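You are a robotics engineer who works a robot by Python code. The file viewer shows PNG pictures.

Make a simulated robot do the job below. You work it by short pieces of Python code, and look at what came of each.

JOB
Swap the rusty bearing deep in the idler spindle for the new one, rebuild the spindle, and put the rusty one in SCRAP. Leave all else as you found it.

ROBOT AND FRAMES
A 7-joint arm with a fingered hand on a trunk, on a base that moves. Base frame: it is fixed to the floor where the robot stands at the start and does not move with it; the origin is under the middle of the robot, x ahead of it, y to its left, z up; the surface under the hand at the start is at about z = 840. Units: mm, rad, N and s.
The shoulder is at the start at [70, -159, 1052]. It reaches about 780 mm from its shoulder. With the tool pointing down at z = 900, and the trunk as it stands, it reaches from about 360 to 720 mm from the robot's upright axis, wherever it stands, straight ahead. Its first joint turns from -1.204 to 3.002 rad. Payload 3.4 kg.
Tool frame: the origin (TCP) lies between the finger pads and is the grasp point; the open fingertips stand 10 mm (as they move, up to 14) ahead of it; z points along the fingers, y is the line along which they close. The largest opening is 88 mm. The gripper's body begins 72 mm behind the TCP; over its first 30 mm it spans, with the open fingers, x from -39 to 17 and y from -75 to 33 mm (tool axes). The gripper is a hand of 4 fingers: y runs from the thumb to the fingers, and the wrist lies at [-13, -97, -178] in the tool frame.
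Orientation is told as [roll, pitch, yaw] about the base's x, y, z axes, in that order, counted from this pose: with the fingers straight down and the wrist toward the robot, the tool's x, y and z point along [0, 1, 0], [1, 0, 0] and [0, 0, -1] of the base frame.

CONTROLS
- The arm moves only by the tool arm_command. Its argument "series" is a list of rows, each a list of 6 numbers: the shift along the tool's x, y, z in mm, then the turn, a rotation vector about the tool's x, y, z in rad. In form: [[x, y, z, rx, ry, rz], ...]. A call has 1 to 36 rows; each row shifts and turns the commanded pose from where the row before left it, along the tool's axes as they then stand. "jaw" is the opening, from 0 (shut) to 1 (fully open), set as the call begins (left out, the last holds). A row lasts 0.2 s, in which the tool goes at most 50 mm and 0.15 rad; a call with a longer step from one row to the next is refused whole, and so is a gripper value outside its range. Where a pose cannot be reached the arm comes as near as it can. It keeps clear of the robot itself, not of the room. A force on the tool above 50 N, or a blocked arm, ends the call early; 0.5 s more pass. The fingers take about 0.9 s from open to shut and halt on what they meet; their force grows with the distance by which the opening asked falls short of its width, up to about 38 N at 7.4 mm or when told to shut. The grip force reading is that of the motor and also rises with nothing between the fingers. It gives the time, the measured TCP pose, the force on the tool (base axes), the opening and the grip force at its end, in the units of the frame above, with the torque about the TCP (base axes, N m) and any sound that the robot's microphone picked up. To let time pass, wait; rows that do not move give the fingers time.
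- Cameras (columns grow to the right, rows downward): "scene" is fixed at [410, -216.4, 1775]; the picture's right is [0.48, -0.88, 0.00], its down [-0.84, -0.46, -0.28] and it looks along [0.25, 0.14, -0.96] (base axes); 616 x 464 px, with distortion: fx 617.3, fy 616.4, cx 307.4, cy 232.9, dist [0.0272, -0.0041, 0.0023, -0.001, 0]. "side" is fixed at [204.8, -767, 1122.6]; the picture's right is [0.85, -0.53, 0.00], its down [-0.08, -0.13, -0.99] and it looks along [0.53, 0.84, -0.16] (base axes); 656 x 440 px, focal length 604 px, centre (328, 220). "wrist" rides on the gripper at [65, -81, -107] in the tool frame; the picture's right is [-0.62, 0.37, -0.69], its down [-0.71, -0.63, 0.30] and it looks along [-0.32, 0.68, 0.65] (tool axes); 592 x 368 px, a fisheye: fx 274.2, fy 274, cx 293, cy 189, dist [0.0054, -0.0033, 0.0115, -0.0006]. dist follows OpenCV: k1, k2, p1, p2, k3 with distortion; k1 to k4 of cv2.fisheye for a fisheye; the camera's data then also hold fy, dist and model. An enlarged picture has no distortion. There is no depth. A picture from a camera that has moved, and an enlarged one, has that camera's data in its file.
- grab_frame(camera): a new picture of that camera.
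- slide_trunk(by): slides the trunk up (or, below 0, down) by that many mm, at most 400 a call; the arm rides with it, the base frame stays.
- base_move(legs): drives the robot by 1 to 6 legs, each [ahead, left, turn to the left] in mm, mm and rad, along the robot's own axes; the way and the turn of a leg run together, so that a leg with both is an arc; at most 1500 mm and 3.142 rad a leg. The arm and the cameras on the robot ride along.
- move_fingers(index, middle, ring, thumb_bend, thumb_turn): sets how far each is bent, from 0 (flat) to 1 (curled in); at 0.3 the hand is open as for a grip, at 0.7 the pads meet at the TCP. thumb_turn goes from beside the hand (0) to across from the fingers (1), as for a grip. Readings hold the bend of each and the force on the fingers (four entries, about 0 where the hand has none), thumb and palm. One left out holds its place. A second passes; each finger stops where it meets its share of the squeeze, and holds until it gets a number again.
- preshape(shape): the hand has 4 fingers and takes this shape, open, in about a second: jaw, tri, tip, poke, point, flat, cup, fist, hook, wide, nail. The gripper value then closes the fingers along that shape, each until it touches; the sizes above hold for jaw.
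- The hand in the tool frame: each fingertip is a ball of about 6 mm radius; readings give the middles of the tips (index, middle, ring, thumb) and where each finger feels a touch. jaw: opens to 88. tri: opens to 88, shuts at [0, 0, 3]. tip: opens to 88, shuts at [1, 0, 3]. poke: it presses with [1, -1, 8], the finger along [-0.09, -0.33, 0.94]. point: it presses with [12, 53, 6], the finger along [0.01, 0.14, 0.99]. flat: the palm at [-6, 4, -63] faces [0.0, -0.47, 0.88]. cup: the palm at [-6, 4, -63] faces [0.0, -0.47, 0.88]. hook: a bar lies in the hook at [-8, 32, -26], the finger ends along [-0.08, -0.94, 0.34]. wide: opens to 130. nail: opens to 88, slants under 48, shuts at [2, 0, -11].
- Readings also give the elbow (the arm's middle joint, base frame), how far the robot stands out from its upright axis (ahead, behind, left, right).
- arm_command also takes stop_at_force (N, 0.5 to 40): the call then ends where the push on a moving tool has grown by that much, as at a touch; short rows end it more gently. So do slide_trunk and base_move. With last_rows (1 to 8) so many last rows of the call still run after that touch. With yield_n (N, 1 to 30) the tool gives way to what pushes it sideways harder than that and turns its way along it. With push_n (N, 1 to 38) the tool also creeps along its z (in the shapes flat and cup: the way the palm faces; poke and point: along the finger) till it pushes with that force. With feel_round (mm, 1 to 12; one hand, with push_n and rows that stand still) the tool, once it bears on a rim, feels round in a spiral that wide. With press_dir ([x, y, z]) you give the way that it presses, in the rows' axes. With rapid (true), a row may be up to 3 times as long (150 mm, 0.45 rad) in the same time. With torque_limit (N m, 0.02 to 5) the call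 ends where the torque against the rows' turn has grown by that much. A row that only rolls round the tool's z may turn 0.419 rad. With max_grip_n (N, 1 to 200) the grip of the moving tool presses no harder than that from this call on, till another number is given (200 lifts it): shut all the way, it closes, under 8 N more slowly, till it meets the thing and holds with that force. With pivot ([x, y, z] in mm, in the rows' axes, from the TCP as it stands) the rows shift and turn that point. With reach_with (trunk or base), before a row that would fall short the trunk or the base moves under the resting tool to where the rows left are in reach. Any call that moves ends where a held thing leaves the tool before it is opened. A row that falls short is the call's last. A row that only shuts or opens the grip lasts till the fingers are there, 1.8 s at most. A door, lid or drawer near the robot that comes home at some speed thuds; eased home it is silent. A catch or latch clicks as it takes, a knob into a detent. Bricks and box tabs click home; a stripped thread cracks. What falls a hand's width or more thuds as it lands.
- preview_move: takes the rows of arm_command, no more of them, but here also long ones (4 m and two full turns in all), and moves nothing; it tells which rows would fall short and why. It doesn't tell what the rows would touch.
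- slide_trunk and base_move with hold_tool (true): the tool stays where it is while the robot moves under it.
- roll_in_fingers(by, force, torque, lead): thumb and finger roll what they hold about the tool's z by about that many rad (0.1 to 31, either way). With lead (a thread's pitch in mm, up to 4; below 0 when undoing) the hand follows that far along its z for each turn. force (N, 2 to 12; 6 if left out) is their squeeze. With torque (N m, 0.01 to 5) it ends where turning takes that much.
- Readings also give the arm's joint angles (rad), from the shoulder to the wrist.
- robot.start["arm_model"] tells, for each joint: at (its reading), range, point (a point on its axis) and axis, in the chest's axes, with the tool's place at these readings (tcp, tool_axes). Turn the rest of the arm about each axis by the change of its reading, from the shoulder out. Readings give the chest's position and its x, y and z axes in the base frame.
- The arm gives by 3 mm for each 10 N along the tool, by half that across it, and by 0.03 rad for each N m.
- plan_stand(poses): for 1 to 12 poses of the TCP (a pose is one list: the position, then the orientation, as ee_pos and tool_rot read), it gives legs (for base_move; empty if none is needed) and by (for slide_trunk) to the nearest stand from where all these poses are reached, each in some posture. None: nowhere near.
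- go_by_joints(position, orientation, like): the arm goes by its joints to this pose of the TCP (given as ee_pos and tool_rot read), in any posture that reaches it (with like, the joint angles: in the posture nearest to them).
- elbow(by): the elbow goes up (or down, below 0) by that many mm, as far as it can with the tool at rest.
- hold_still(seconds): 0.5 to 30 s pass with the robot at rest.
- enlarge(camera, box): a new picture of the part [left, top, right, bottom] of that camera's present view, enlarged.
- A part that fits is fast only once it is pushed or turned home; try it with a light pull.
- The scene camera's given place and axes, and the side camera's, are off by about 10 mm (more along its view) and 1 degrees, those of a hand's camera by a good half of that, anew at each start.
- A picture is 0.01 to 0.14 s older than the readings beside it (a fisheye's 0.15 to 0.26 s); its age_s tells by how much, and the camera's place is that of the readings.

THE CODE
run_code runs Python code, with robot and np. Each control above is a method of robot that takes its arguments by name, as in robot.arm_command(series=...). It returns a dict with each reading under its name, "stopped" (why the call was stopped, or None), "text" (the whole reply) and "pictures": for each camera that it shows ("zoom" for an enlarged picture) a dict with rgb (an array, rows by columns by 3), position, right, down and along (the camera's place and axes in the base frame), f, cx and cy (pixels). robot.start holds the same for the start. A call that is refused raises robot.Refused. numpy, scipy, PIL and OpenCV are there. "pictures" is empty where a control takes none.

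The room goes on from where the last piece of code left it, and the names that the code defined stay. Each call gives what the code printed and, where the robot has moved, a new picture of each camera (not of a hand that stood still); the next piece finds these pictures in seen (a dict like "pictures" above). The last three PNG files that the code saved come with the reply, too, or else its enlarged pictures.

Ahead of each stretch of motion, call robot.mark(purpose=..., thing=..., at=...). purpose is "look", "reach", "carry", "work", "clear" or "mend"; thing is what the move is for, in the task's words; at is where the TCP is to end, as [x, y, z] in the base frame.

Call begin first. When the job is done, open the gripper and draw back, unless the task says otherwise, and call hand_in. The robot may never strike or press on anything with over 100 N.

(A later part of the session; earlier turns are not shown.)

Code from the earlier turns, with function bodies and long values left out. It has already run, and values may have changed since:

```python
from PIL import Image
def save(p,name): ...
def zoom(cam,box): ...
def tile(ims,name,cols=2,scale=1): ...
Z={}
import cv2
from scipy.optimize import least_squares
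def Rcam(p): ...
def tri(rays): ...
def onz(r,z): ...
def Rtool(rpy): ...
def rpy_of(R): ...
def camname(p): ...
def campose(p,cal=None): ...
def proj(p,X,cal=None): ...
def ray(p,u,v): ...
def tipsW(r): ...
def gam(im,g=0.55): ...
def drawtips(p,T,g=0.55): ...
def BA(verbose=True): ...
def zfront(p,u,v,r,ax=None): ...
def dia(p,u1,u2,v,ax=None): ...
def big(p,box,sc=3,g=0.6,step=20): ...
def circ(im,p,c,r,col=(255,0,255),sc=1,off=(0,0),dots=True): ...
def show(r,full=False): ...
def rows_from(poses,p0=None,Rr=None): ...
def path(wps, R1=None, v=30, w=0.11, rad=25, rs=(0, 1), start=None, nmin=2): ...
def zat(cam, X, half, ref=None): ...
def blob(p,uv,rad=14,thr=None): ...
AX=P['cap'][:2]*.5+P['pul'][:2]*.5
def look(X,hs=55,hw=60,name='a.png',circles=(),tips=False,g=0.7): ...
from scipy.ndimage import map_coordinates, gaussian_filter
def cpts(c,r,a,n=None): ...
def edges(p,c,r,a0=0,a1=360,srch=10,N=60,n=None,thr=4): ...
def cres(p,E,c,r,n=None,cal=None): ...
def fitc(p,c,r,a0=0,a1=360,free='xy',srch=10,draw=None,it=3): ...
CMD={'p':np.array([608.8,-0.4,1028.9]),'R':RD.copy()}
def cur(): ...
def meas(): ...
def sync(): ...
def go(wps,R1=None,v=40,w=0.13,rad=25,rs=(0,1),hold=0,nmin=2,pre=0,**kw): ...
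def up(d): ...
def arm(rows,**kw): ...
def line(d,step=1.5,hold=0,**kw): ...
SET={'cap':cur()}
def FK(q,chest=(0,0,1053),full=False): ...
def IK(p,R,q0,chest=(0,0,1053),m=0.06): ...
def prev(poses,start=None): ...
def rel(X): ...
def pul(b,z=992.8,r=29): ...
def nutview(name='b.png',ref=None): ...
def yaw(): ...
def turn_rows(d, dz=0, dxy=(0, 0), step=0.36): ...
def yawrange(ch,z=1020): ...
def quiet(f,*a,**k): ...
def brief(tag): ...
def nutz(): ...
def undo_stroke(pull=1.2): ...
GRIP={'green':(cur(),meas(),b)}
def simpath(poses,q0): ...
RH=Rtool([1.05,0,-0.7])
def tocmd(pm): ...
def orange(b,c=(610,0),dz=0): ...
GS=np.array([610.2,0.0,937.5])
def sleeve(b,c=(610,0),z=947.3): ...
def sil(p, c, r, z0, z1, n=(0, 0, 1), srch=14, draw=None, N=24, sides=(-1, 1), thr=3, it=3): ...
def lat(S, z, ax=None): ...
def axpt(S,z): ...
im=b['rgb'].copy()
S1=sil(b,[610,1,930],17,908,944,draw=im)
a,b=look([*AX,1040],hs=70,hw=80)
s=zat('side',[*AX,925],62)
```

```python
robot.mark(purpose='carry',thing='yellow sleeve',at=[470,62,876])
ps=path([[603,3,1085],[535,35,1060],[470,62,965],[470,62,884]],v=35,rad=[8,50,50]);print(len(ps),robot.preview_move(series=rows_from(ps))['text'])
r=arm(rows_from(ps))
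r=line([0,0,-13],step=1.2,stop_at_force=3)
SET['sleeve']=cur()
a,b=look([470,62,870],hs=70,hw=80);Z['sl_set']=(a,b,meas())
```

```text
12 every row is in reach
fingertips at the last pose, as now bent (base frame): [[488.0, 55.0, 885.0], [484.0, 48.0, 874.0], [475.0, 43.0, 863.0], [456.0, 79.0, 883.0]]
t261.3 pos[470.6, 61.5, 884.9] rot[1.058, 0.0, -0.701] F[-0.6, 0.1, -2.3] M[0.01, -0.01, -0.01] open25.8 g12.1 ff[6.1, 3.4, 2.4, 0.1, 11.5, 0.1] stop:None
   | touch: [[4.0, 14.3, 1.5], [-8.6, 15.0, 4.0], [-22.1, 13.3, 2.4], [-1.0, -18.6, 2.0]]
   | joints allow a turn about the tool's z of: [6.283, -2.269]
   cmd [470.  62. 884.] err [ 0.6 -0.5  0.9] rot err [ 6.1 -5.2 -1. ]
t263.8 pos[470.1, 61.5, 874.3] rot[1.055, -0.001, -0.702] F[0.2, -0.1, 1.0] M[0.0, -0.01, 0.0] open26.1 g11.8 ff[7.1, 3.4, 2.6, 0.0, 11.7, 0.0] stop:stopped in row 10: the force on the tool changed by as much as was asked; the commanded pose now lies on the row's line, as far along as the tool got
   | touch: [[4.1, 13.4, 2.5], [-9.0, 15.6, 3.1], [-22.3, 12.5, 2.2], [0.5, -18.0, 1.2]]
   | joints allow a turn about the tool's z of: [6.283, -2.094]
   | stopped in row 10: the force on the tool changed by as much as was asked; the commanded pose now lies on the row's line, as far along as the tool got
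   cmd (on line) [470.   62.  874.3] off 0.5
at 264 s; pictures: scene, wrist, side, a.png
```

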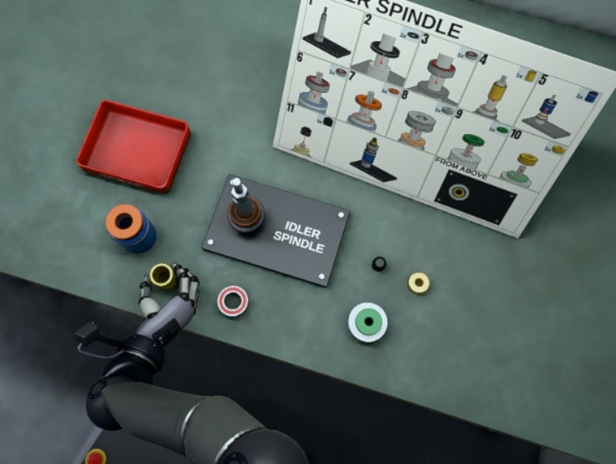

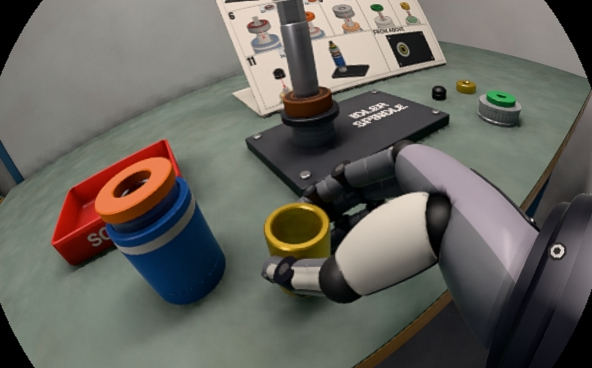

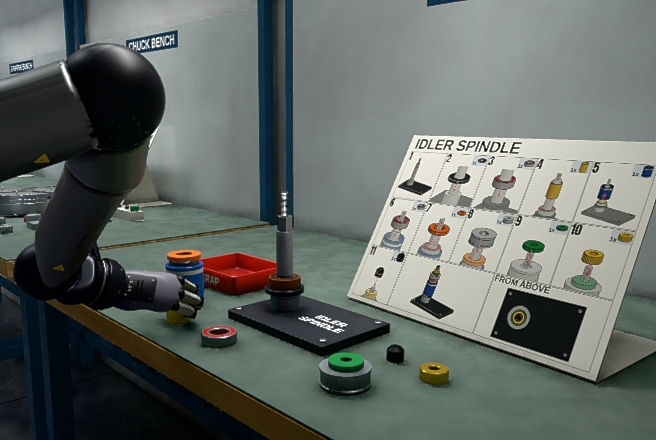

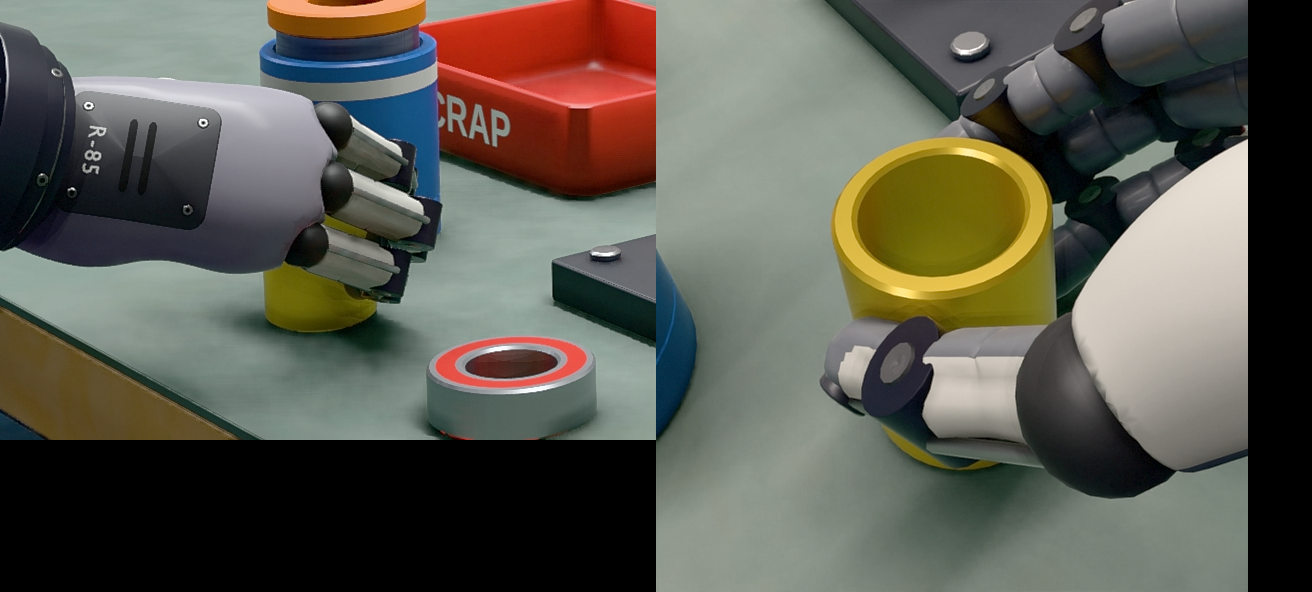

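```python
robot.mark(purpose='clear',thing='yellow sleeve',at=[440,26,902])
r=arm([[0]*6],jaw=0.66)
a,b=look([470,62,870],hs=70,hw=80,name='b.png');Z['sl_rel']=(a,b,meas())
RB=Rtool([0.70,0,-0.7]);GB=np.array([609.8,0.0,897.3])-2.8*RB[:,2]
robot.mark(purpose='reach',thing='rusty bearing',at=list(GB))
ps=path([CMD['p']-58*RH[:,2]+[0,0,10],GB-95*RB[:,2],GB-55*RB[:,2]],RB,v=35,rad=[22,35],rs=(.25,.95));print(len(ps),robot.preview_move(series=rows_from(ps))['text'])
r=arm(rows_from(ps))
r=show(robot.preshape(shape='tip'));print(r['joint angles'],r['fingertips'])
a,b=look([*AX,915],hs=75,hw=70)
im=b['rgb'].copy();S1=sil(b,[610,1,930],12.5,912,965,draw=im);print(S1['info'],axpt(S1,910),axpt(S1,960))
print(fitc(b,[610,1,886.3],29,a0=20,a1=200,srch=14,draw=im))
Image.fromarray(im).save('c.png')
```

```text
t265.1 pos[469.9, 61.6, 874.2] rot[1.058, -0.001, -0.703] F[-0.3, 0.3, 0.8] M[0.0, 0.04, -0.01] open58.8 g0.0 ff[0.0, 0.0, 0.1, 0.1, 0.1, 0.0] stop:None
   | mean force: [0.19, 0.18, 0.4]
   | joints allow a turn about the tool's z of: [6.283, -2.094]
   cmd [470.   62.  874.3] err [-0.1 -0.4 -0.1] rot err [ 5.5 -5.9 -3. ]
10 every row is in reach
fingertips at the last pose, as now bent (base frame): [[617.0, -47.0, 943.0], [610.0, -55.0, 933.0], [602.0, -65.0, 928.0], [560.0, -4.0, 940.0]]
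t267.5 pos[586.8, -29.4, 943.0] rot[0.708, -0.004, -0.699] F[-0.3, -0.4, -0.2] M[0.02, 0.01, 0.0] open58.9 g0.1 ff[0.0, 0.0, 0.0, 0.0, 0.1, 0.0] stop:None
   | joints allow a turn about the tool's z of: [5.236, -4.363]
   cmd [585.81 -28.48 941.51] err [ 0.99 -0.92  1.49] rot err [ 3.5 -8.2  1. ]
t268.4 pos[586.5, -29.4, 943.0] rot[0.708, -0.004, -0.699] F[-0.2, 0.7, 0.7] M[-0.04, -0.02, -0.01] open77.8 g0.2 ff[0.1, 0.0, 0.0, 0.1, 0.0, 0.0] stop:None
[2.356, 0.419, 0.691, 1.92, 0.983, 0.777, -0.382] [[0.6, 46.9, 2.1], [-7.4, -2.9, -35.0], [-20.6, -4.8, -43.0], [-0.5, -49.1, 1.2]]
[(23, 0.21), (23, 0.12)] [611.07  -0.32 910.  ] [611.01  -0.76 960.  ]
(array([610.63,  -0.2 , 886.3 ,  29.  ]), 0.39, 55)
at 269 s; pictures: scene, wrist, side, b.png, a.png, c.png
```

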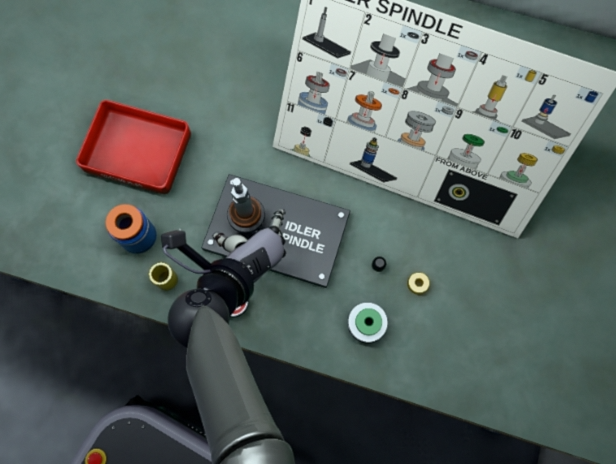

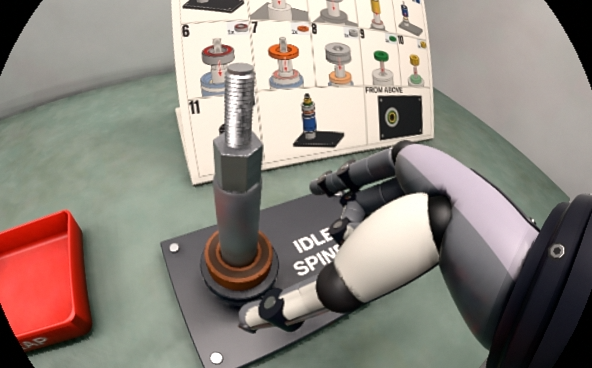

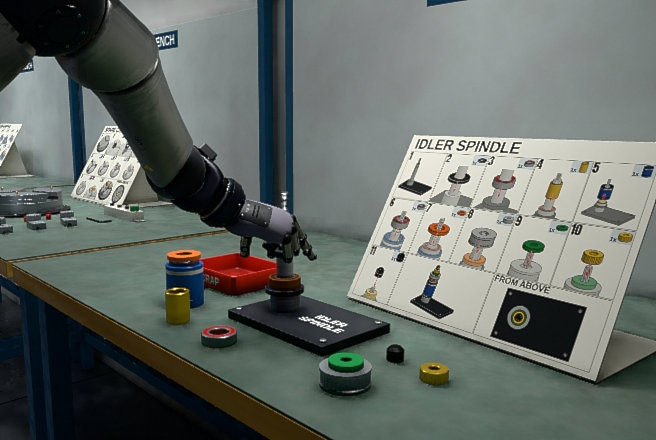

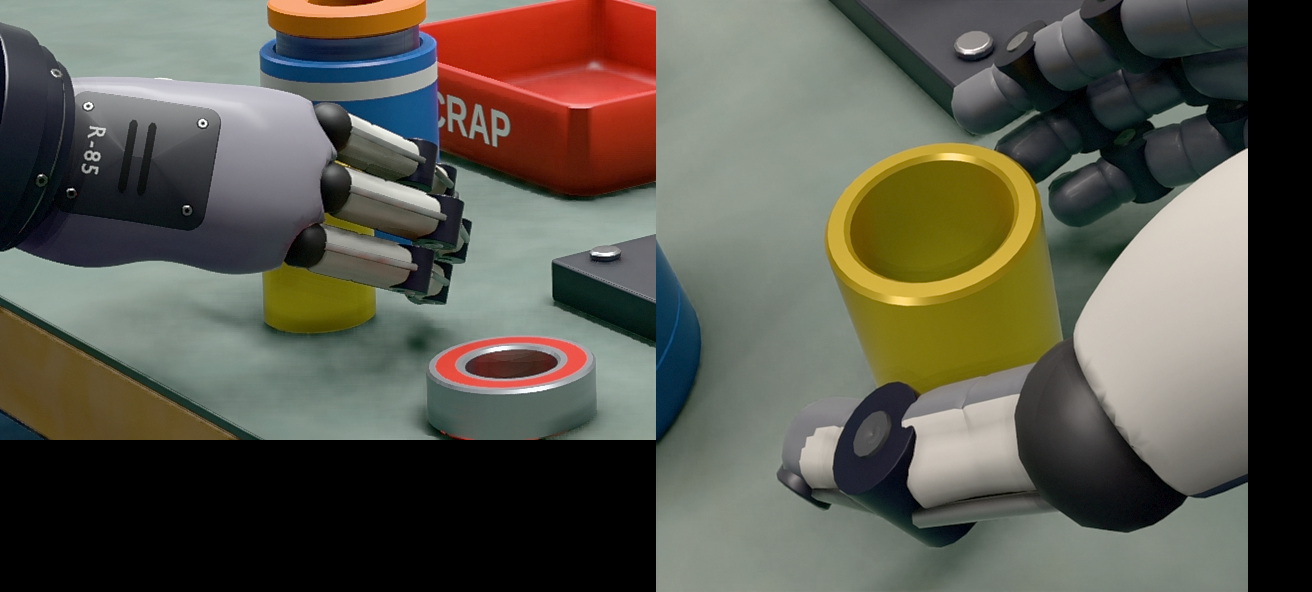

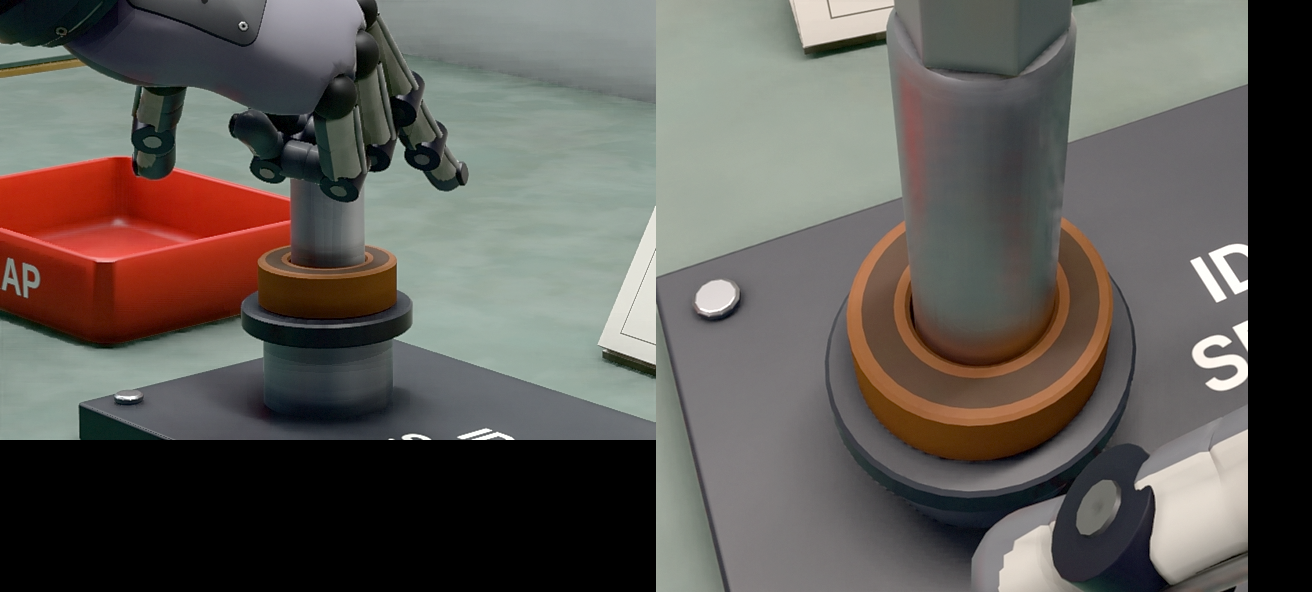

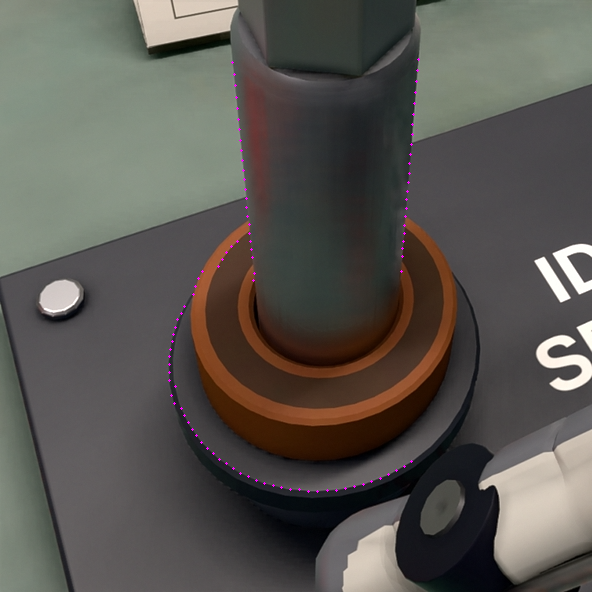

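```python
GB=np.array([609.7,0.5,896.8])-2.8*RB[:,2]
r=go([GB],v=14,jaw=0.72);print(r['fingertips'])
a,b=look([*AX,905],hs=62,hw=70,tips=True)
im=b['rgb'].copy();S1=sil(b,[610,1,930],12.5,(915,925),(950,950),draw=im);print(S1['info'],axpt(S1,900)-meas()[0])
x=fitc(b,[610,0,902],21,a0=20,a1=150,srch=10,draw=im);print(x,x[0][:3]-meas()[0])
Image.fromarray(im).save('c.png')
```

```text
t273.0 pos[609.0, -2.4, 900.3] rot[0.708, -0.004, -0.699] F[0.8, 0.5, -0.2] M[0.0, -0.05, 0.0] open72.0 g8.2 ff[0.1, 0.1, 0.0, 0.1, 0.0, 0.1] stop:None
   | joints allow a turn about the tool's z of: [5.236, -1.396]
   cmd [608.54  -0.88 898.94] err [ 0.46 -1.52  1.36] rot err [ 3.5 -8.2  1. ]
[[-0.6, 36.9, 5.1], [-6.6, -3.6, -39.5], [-21.5, -7.0, -45.9], [0.5, -38.7, 2.9]]
[(14, 0.18), (24, 0.16)] [ 2.    1.66 -0.3 ]
(array([610.47,  -0.12, 902.  ,  21.  ]), 0.19, 60) [1.47 2.28 1.7 ]
at 273 s; pictures: scene, wrist, side, a.png, c.png
```

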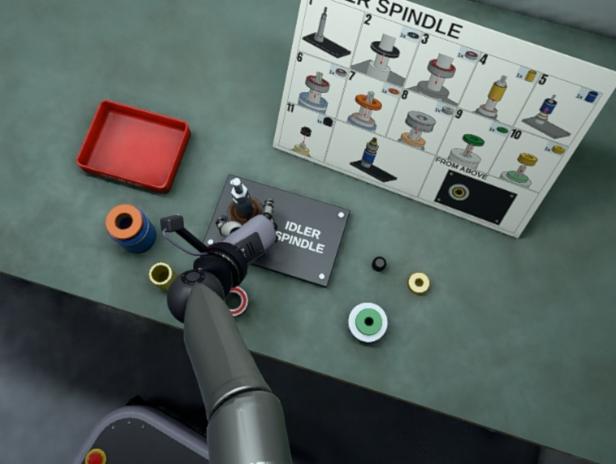

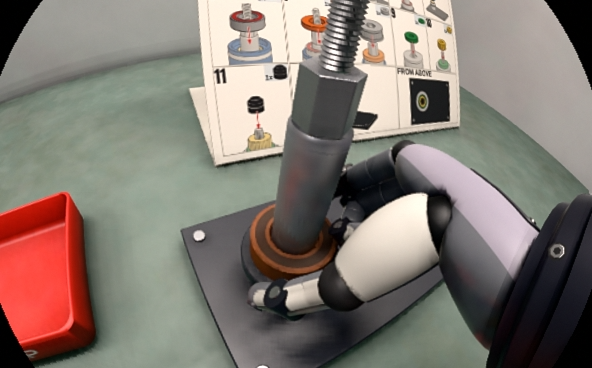

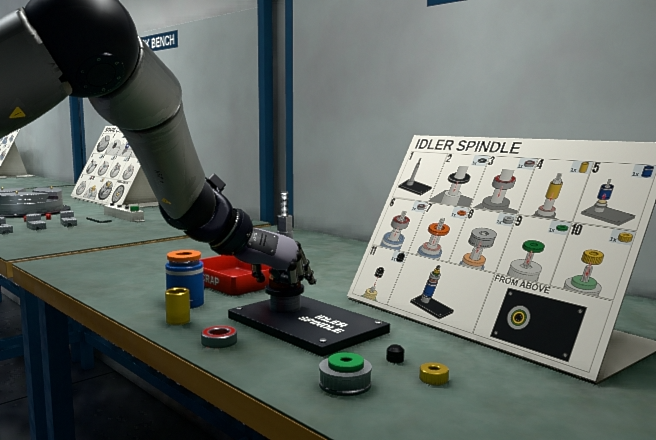

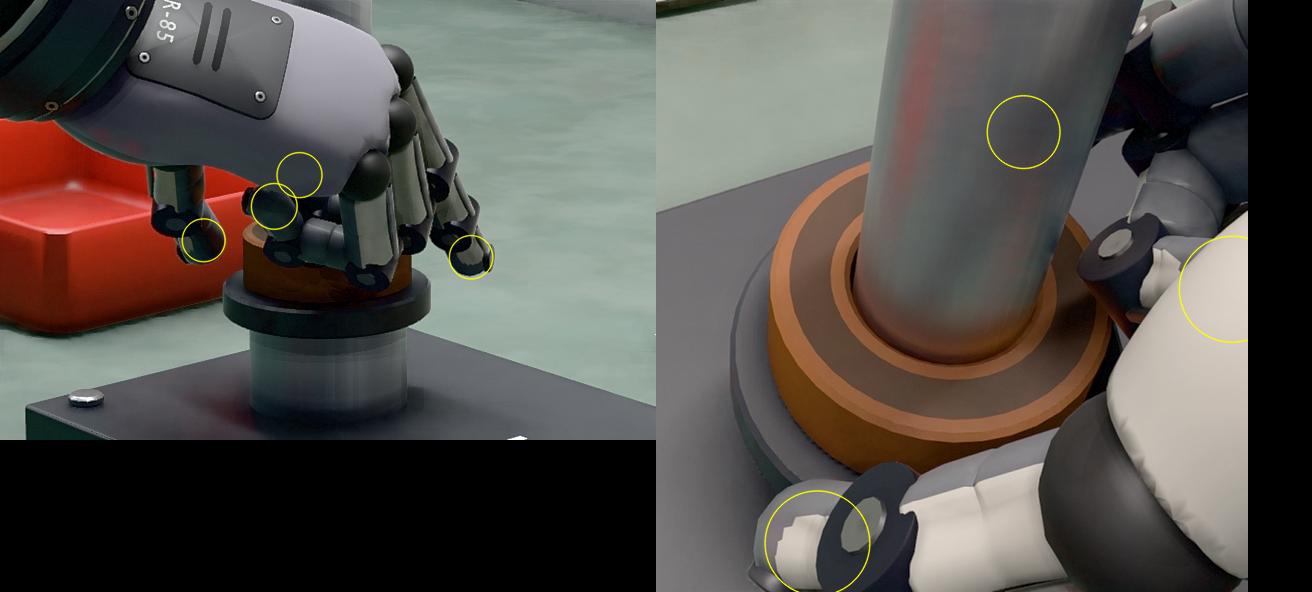

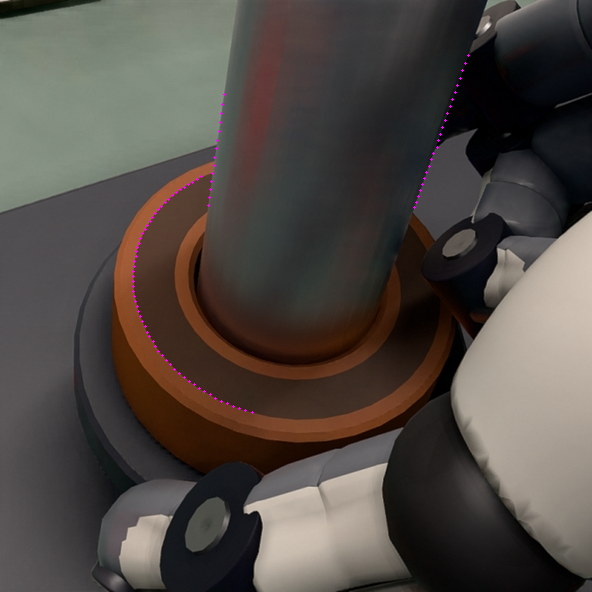

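```python
r=arm([[0]*6],jaw=0,max_grip_n=13)
a,b=look([*AX,905],hs=62,hw=70,name='b.png');GRIP['rusty']=(cur(),meas(),a,b)
tl=[l for l in r['text'].split('\n') if l.startswith('touch')]
if r['finger forces'][0]>6 and r['finger forces'][4]>6 and r['opening']>33:
    robot.mark(purpose='carry',thing='rusty bearing',at=[500,-140,852])
    r=line([0,0,30],step=3,stop_at_force=7)
    a,b=look([*AX,925],hs=62,hw=70)
```

```text
t275.8 pos[611.0, -3.4, 899.2] rot[0.706, -0.004, -0.699] F[2.0, -1.0, -0.3] M[-0.02, -0.07, -0.01] open39.8 g12.9 ff[13.1, 0.0, 0.0, 0.0, 10.4, 0.0] stop:None
   | mean force: [1.0, -0.55, -0.04]
   | touch: [[0.0, 21.2, 3.4], -, -, [0.0, -26.4, 2.5]]
   | joints allow a turn about the tool's z of: [5.236, -1.396]
   cmd [608.54  -0.88 898.94] err [ 2.46 -2.52  0.26] rot err [ 2.  -6.9  1. ]
t278.2 pos[610.8, -2.4, 927.7] rot[0.707, -0.002, -0.701] F[2.0, -1.8, -2.5] M[-0.04, -0.03, -0.03] open39.5 g13.2 ff[12.8, 0.1, 0.0, 0.0, 10.6, 0.0] stop:None
   | touch: [[0.0, 21.6, 3.1], -, -, [0.0, -26.2, 1.6]]
   | joints allow a turn about the tool's z of: [5.236, -1.396]
   cmd [608.54  -0.88 928.94] err [ 2.26 -1.52 -1.24] rot err [ 4.1 -6.  -1. ]
at 278 s; pictures: scene, wrist, side, b.png, a.png
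```

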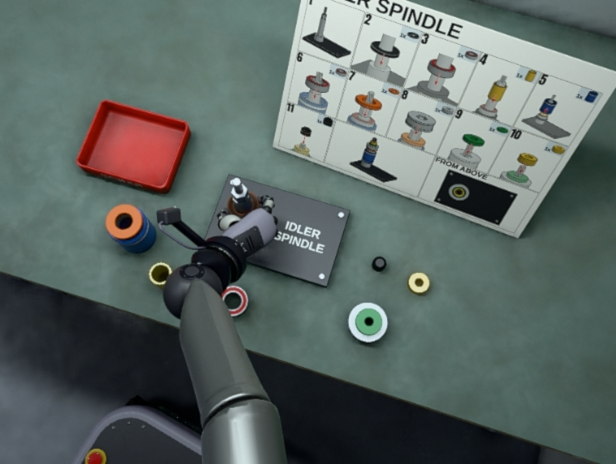

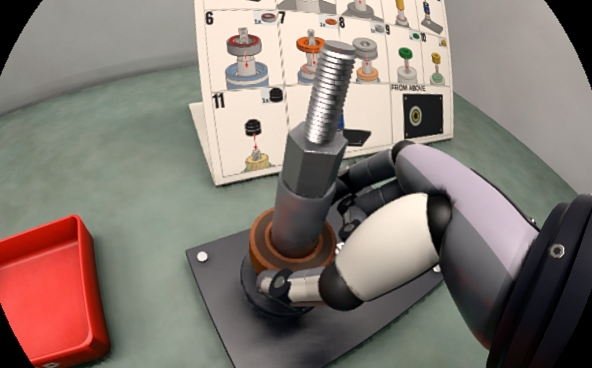

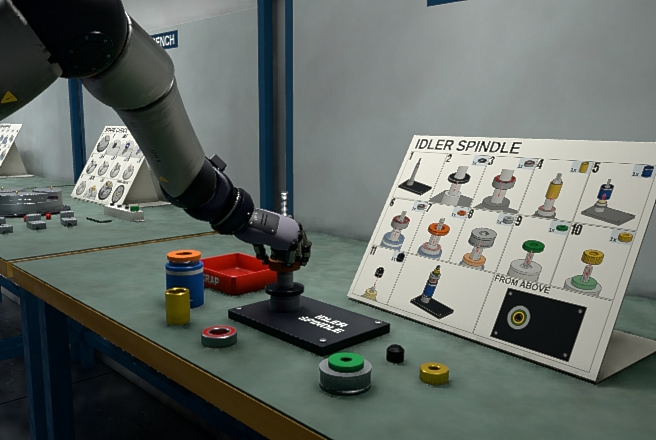

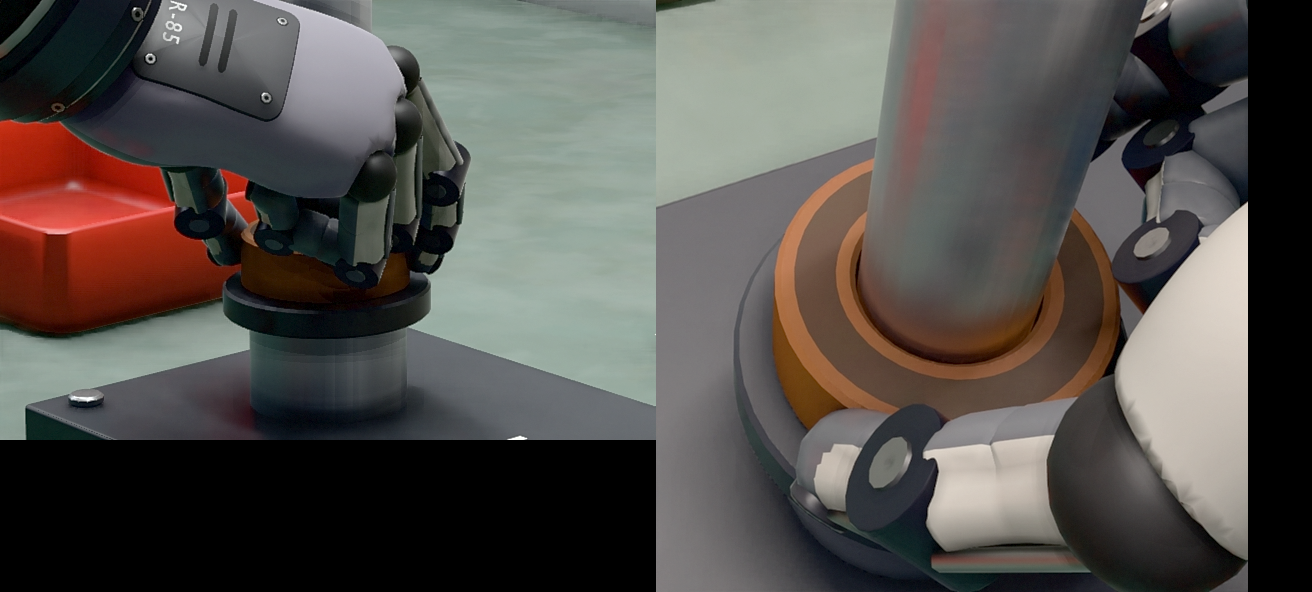

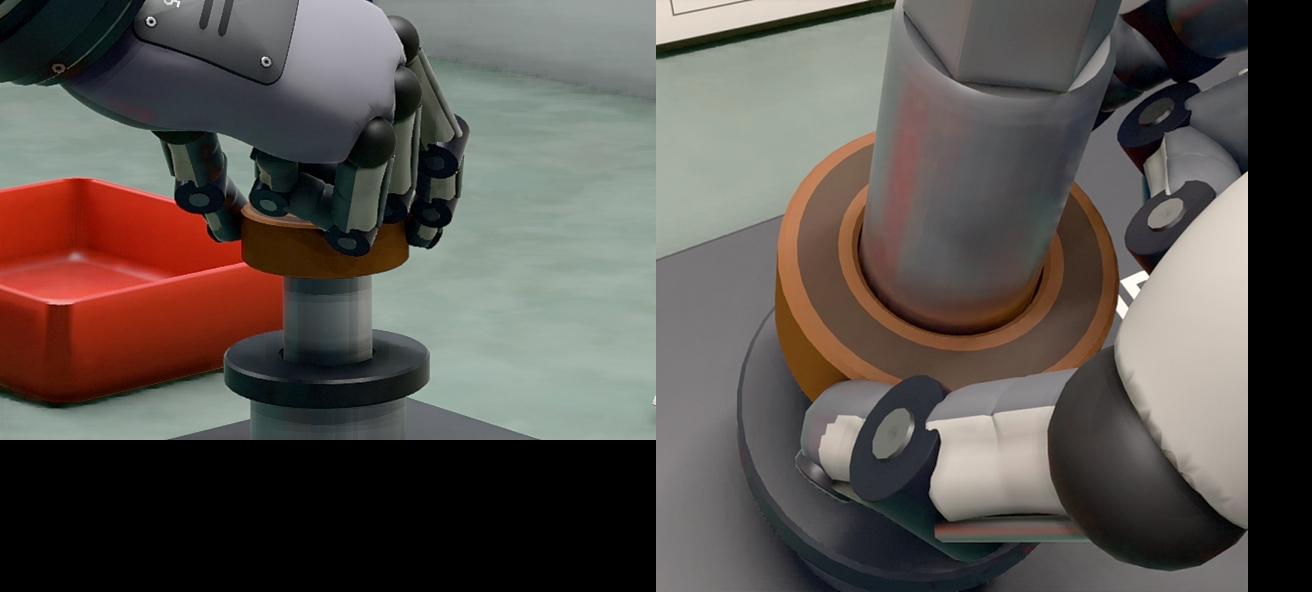

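```python
rows=rows_from([(CMD['p']+RB[:,1]*2.2*min(1,(i+1)/3)+[0,0,118*(i+1)/24],RB) for i in range(24)])
r=arm(rows,stop_at_force=7)
a,b=look([*AX,1040],hs=62,hw=70);Z['ru_above']=(a,b,cur(),meas())
```

```text
t283.6 pos[609.7, -2.0, 1049.6] rot[0.706, -0.003, -0.7] F[-0.4, -0.7, -0.9] M[0.01, 0.03, -0.01] open39.0 g12.7 ff[11.9, 0.0, 0.0, 0.0, 12.0, 0.0] stop:None
   | touch: [[-0.1, 19.6, 3.0], -, -, [0.5, -27.6, 1.6]]
   | joints allow a turn about the tool's z of: [1.92, -3.316]
   cmd [ 610.22   -2.3  1046.94] err [-0.52  0.3   2.66] rot err [ 2.7 -6.2  0. ]
at 284 s; pictures: scene, wrist, side, a.png
```

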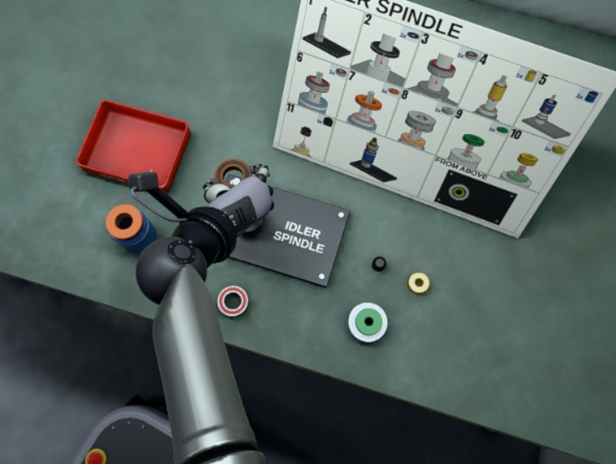

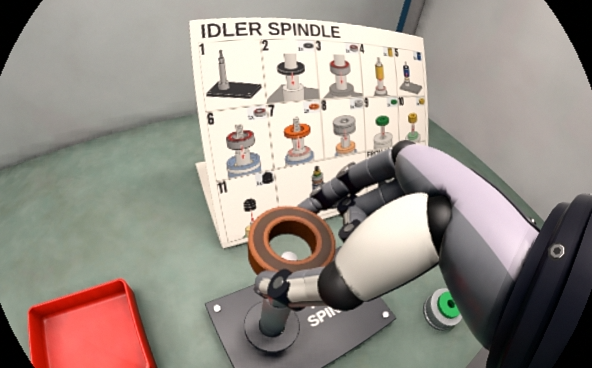

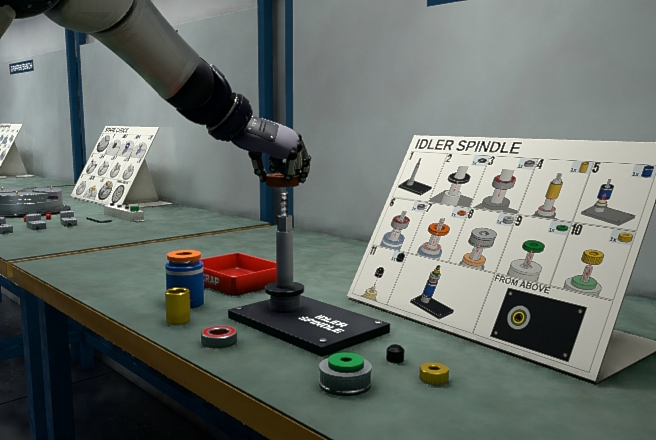

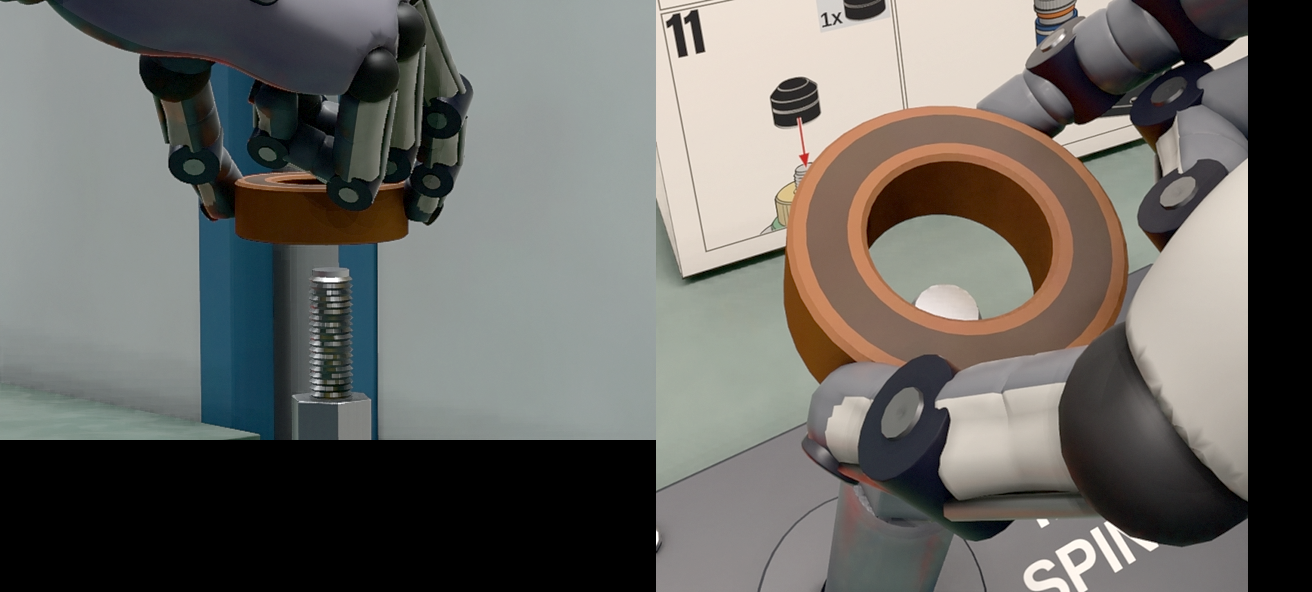

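```python
robot.mark(purpose='carry',thing='rusty bearing',at=[500,-150,852])
ps=path([[606,-8,1060],[550,-85,1035],[500,-150,940],[500,-150,860]],v=38,rad=[8,50,50]);print(len(ps),robot.preview_move(series=rows_from(ps))['text'])
r=arm(rows_from(ps))
r=line([0,0,-13],step=1.2,stop_at_force=3)
SET['rusty']=cur()
a,b=look([500,-150,850],hs=70,hw=70);Z['ru_set']=(a,b,meas())
```

```text
12 every row is in reach
fingertips at the last pose, as now bent (base frame): [[519.0, -163.0, 859.0], [475.0, -177.0, 894.0], [464.0, -187.0, 890.0], [478.0, -128.0, 859.0]]
t286.4 pos[500.6, -151.9, 862.2] rot[0.702, 0.001, -0.702] F[0.1, -0.6, -0.5] M[0.01, -0.01, 0.01] open38.4 g13.0 ff[11.7, 0.0, 0.0, 0.1, 12.0, 0.0] stop:None
   | touch: [[0.3, 20.4, 2.7], -, -, [-0.2, -26.4, 2.4]]
   | joints allow a turn about the tool's z of: [5.061, -1.047]
   cmd [ 500. -150.  860.] err [ 0.6 -1.9  2.2] rot err [ 2.2 -0.5 -2. ]
t289.1 pos[499.4, -150.7, 851.1] rot[0.702, 0.001, -0.702] F[0.2, 0.0, 0.7] M[-0.05, -0.02, -0.01] open38.9 g13.4 ff[12.5, 0.0, 0.1, 0.0, 12.1, 0.0] stop:stopped in row 11: the force on the tool changed by as much as was asked; the commanded pose now lies on the row's line, as far along as the tool got
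   | touch: [[0.4, 18.9, 3.5], -, -, [0.9, -26.8, 2.7]]
   | joints allow a turn about the tool's z of: [5.236, -1.047]
   | stopped in row 11: the force on the tool changed by as much as was asked; the commanded pose now lies on the row's line, as far along as the tool got
   cmd (on line) [ 500.  -150.   851.1] off 0.9
at 289 s; pictures: scene, wrist, side, a.png
```

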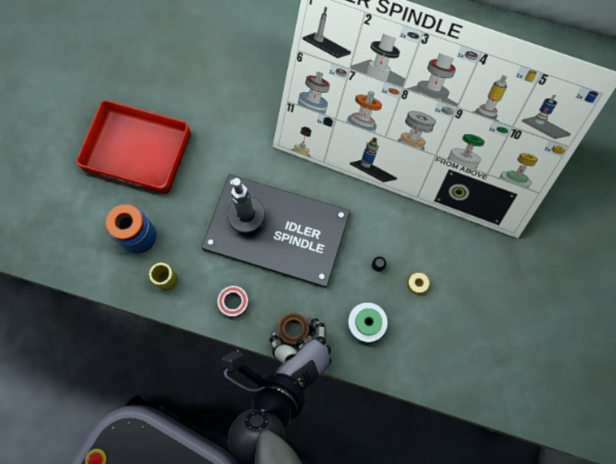

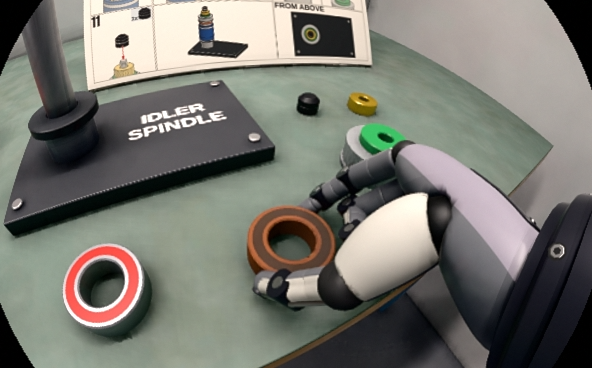

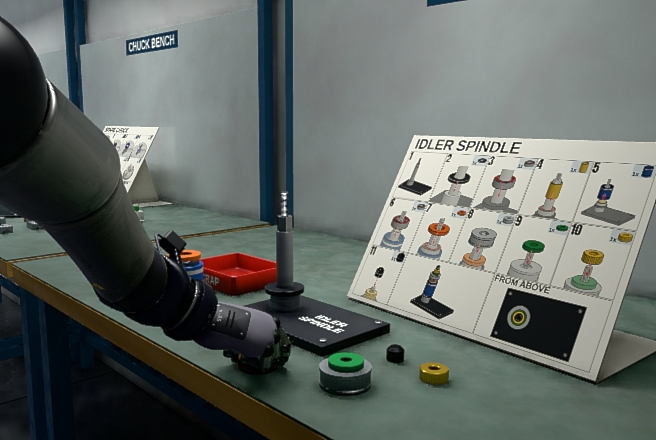

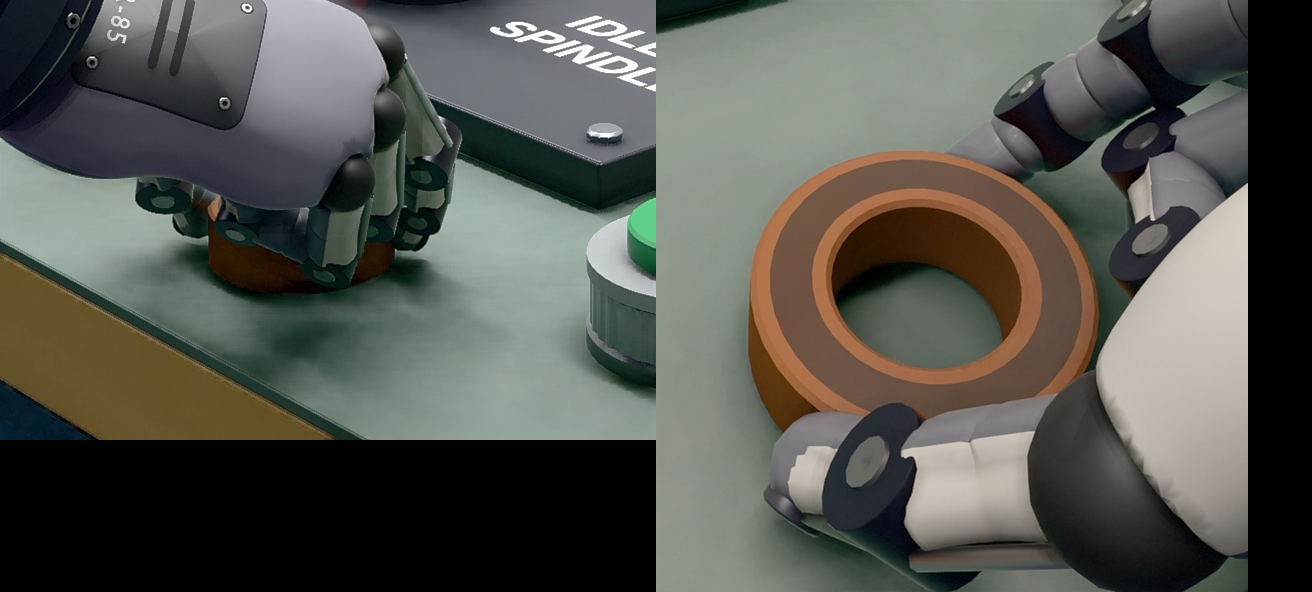

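```python
c1=zat('scene',[498,-148,855],52);c2=zat('scene',[485,-45,855],52)
i1=c1['rgb'].copy();i2=c2['rgb'].copy();i3=b['rgb'].copy()
x1=fitc(c1,[496,-147,855],21,a0=-20,a1=170,free='xy',srch=8,draw=i1);x2=fitc(c2,[485.4,-44.7,855],21,free='xyr',srch=6,draw=i2);print(x1,x2)
print(fitc(c2,x2[0][:3],15,free='xyr',srch=4),fitc(c2,x2[0][:3],13.2,free='xyr',srch=4))
def brg(b,c,draw=None,arc=(-60,140),srch=14):
    x,e,n=fitc(b,c,21,a0=arc[0],a1=arc[1],free='xyz',srch=srch,draw=draw);x2,e2,n2=fitc(b,x[:3],15.1,free='xyz',srch=5,draw=draw)
    print('   brg',x,e,n,x2,e2,n2,'vs TCP',x[:3]-meas()[0]);return x
xr=brg(b,meas()[0]+[-1,4,4],i3,srch=20);NEUT=xr[:3]-meas()[0]
w=zat('wrist',[486,-45,855],60);i4=w['rgb'].copy();xn=brg(w,[487,-45,855],i4,arc=(0,360),srch=12)
tile([i1,i2,i3,i4],'a.png')
```

```text
(array([ 496.54, -145.55,  855.  ,   21.  ]), 0.35, 24) (array([485.63, -44.21, 855.  ,  20.9 ]), 0.2, 60)
(array([485.63, -44.19, 855.  ,  15.53]), 0.22, 60) (array([485.63, -44.2 , 855.  ,  13.59]), 0.22, 60)
   brg [ 495.43 -144.9   858.84   21.  ] 0.89 56 [ 496.18 -144.46  857.57   15.1 ] 0.27 60 vs TCP [-3.97  5.8   7.74]
   brg [485.29 -47.6  860.62  21.  ] 0.57 47 [486.86 -46.11 859.03  15.1 ] 0.25 60 vs TCP [-14.11 103.1    9.52]
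at 289 s; pictures: a.png
```

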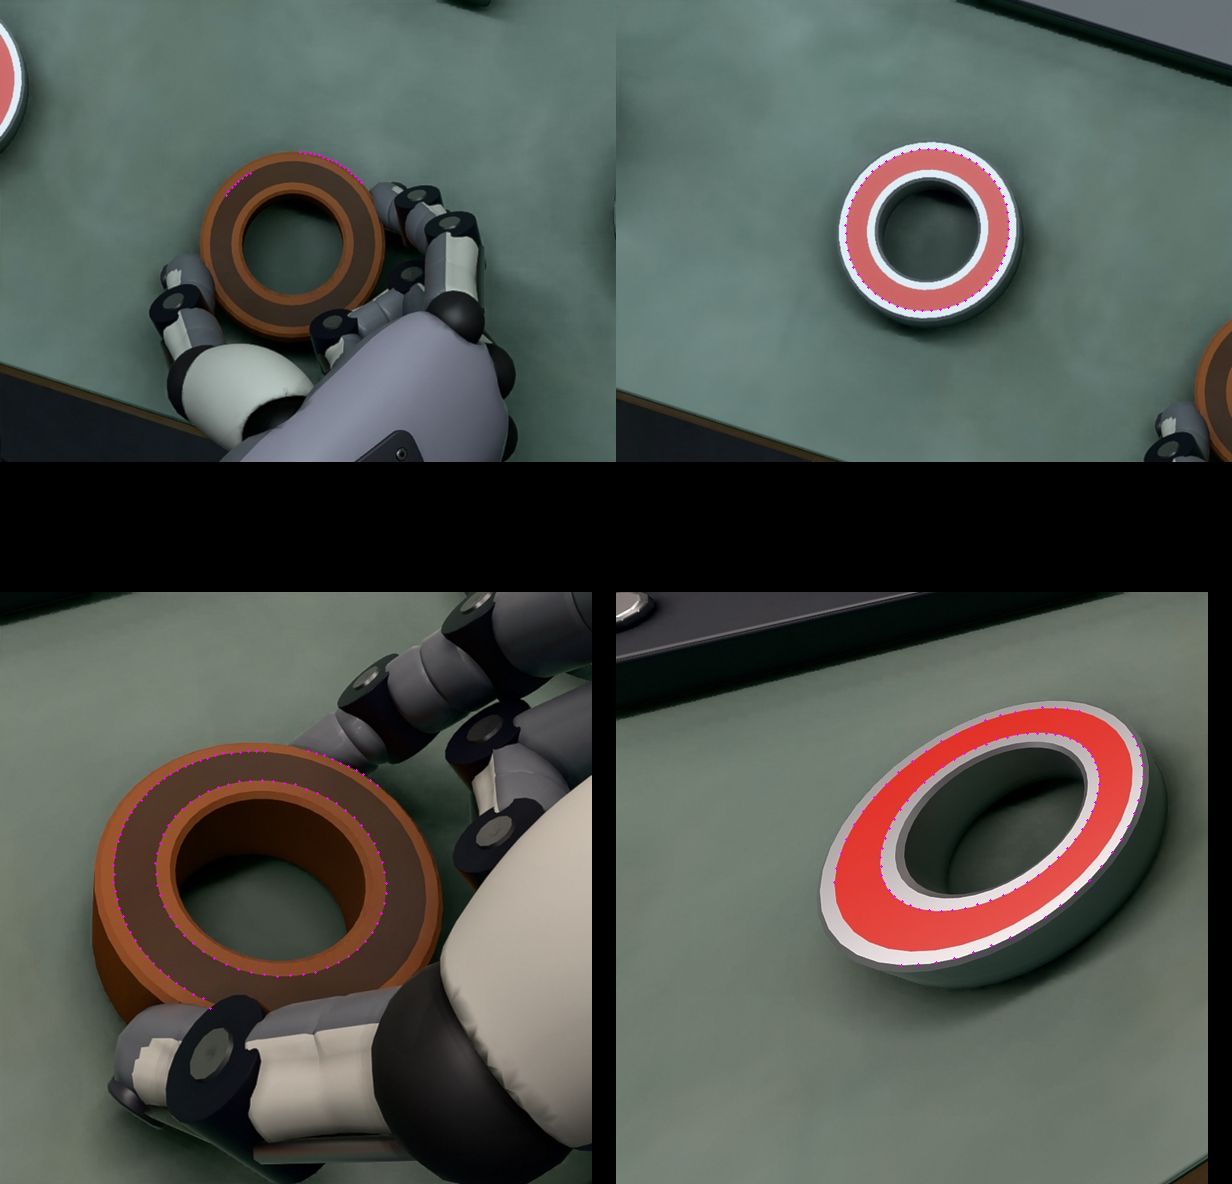

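```python
u,v=293,244;g0=onz(ray(c1,u,v),855)
x1=fitc(c1,g0,15.5,free='xyr',srch=3);print(x1)
def brg(b,c,draw=None,srch=8,arc=(0,360)):
    x,e,n=fitc(b,c,15.45,a0=arc[0],a1=arc[1],free='xyz',srch=srch,draw=draw)
    print('   brg',x,e,n,'vs TCP',x[:3]-meas()[0]);return x
xr=brg(b,[497.5,-145,855.3],srch=6);NEUT=xr[:3]-meas()[0]
xn=brg(w,[488.5,-44.5,856],srch=6)
print('scene step',x2[0][:2]-x1[0][:2],'wrist step',xn[:3]-xr[:3])
GN=CMD['p']+np.r_[x2[0][:2]-x1[0][:2],0.5];print(GN)
robot.mark(purpose='clear',thing='rusty bearing',at=list(CMD['p']-40*RB[:,2]))
r=arm([[0]*6],jaw=0.72)
robot.mark(purpose='reach',thing='new bearing',at=list(GN))
r=go([CMD['p']-48*RB[:,2],GN-52*RB[:,2],GN-22*RB[:,2]],v=28,rad=[22,22])
a,b=look([486,-45,860],hs=70,hw=70);i3=b['rgb'].copy();xn=brg(b,[488,-44.5,856],i3,srch=14);Image.fromarray(i3).save('b.png')
```

```text
(array([ 494.22, -145.11,  855.  ,   15.48]), 0.21, 60)
   brg [ 497.82 -145.36  854.89   15.45] 0.27 60 vs TCP [-1.58  5.34  3.79]
   brg [488.28 -44.73 856.4   15.45] 0.25 60 vs TCP [-11.12 105.97   5.3 ]
scene step [ -8.6 100.9] wrist step [ -9.54 100.63   1.5 ]
[491.4 -49.1 851.6]
t290.6 pos[499.4, -150.5, 851.2] rot[0.702, 0.001, -0.702] F[-0.2, 0.5, -1.0] M[0.01, 0.02, 0.01] open65.4 g0.0 ff[0.1, 0.1, 0.1, 0.0, 0.1, 0.0] stop:None
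   | mean force: [0.09, -0.08, 0.14]
   | joints allow a turn about the tool's z of: [5.236, -1.047]
   cmd [ 500.  -150.   851.1] err [-0.6 -0.5  0.1] rot err [ 2.2 -0.5 -2. ]
t292.6 pos[483.8, -60.7, 870.5] rot[0.702, 0.001, -0.702] F[0.3, 0.1, -0.5] M[-0.03, -0.02, 0.01] open65.4 g0.0 ff[0.0, 0.0, 0.0, 0.0, 0.0, 0.0] stop:None
   | joints allow a turn about the tool's z of: [5.236, -4.887]
   cmd [482.27 -59.94 868.43] err [ 1.53 -0.76  2.07] rot err [ 2.2 -0.5 -2. ]
   brg [494.6  -46.39 845.93  15.45] 0.82 49 vs TCP [ 10.8   14.31 -24.57]
at 293 s; pictures: scene, wrist, side, a.png, b.png
```

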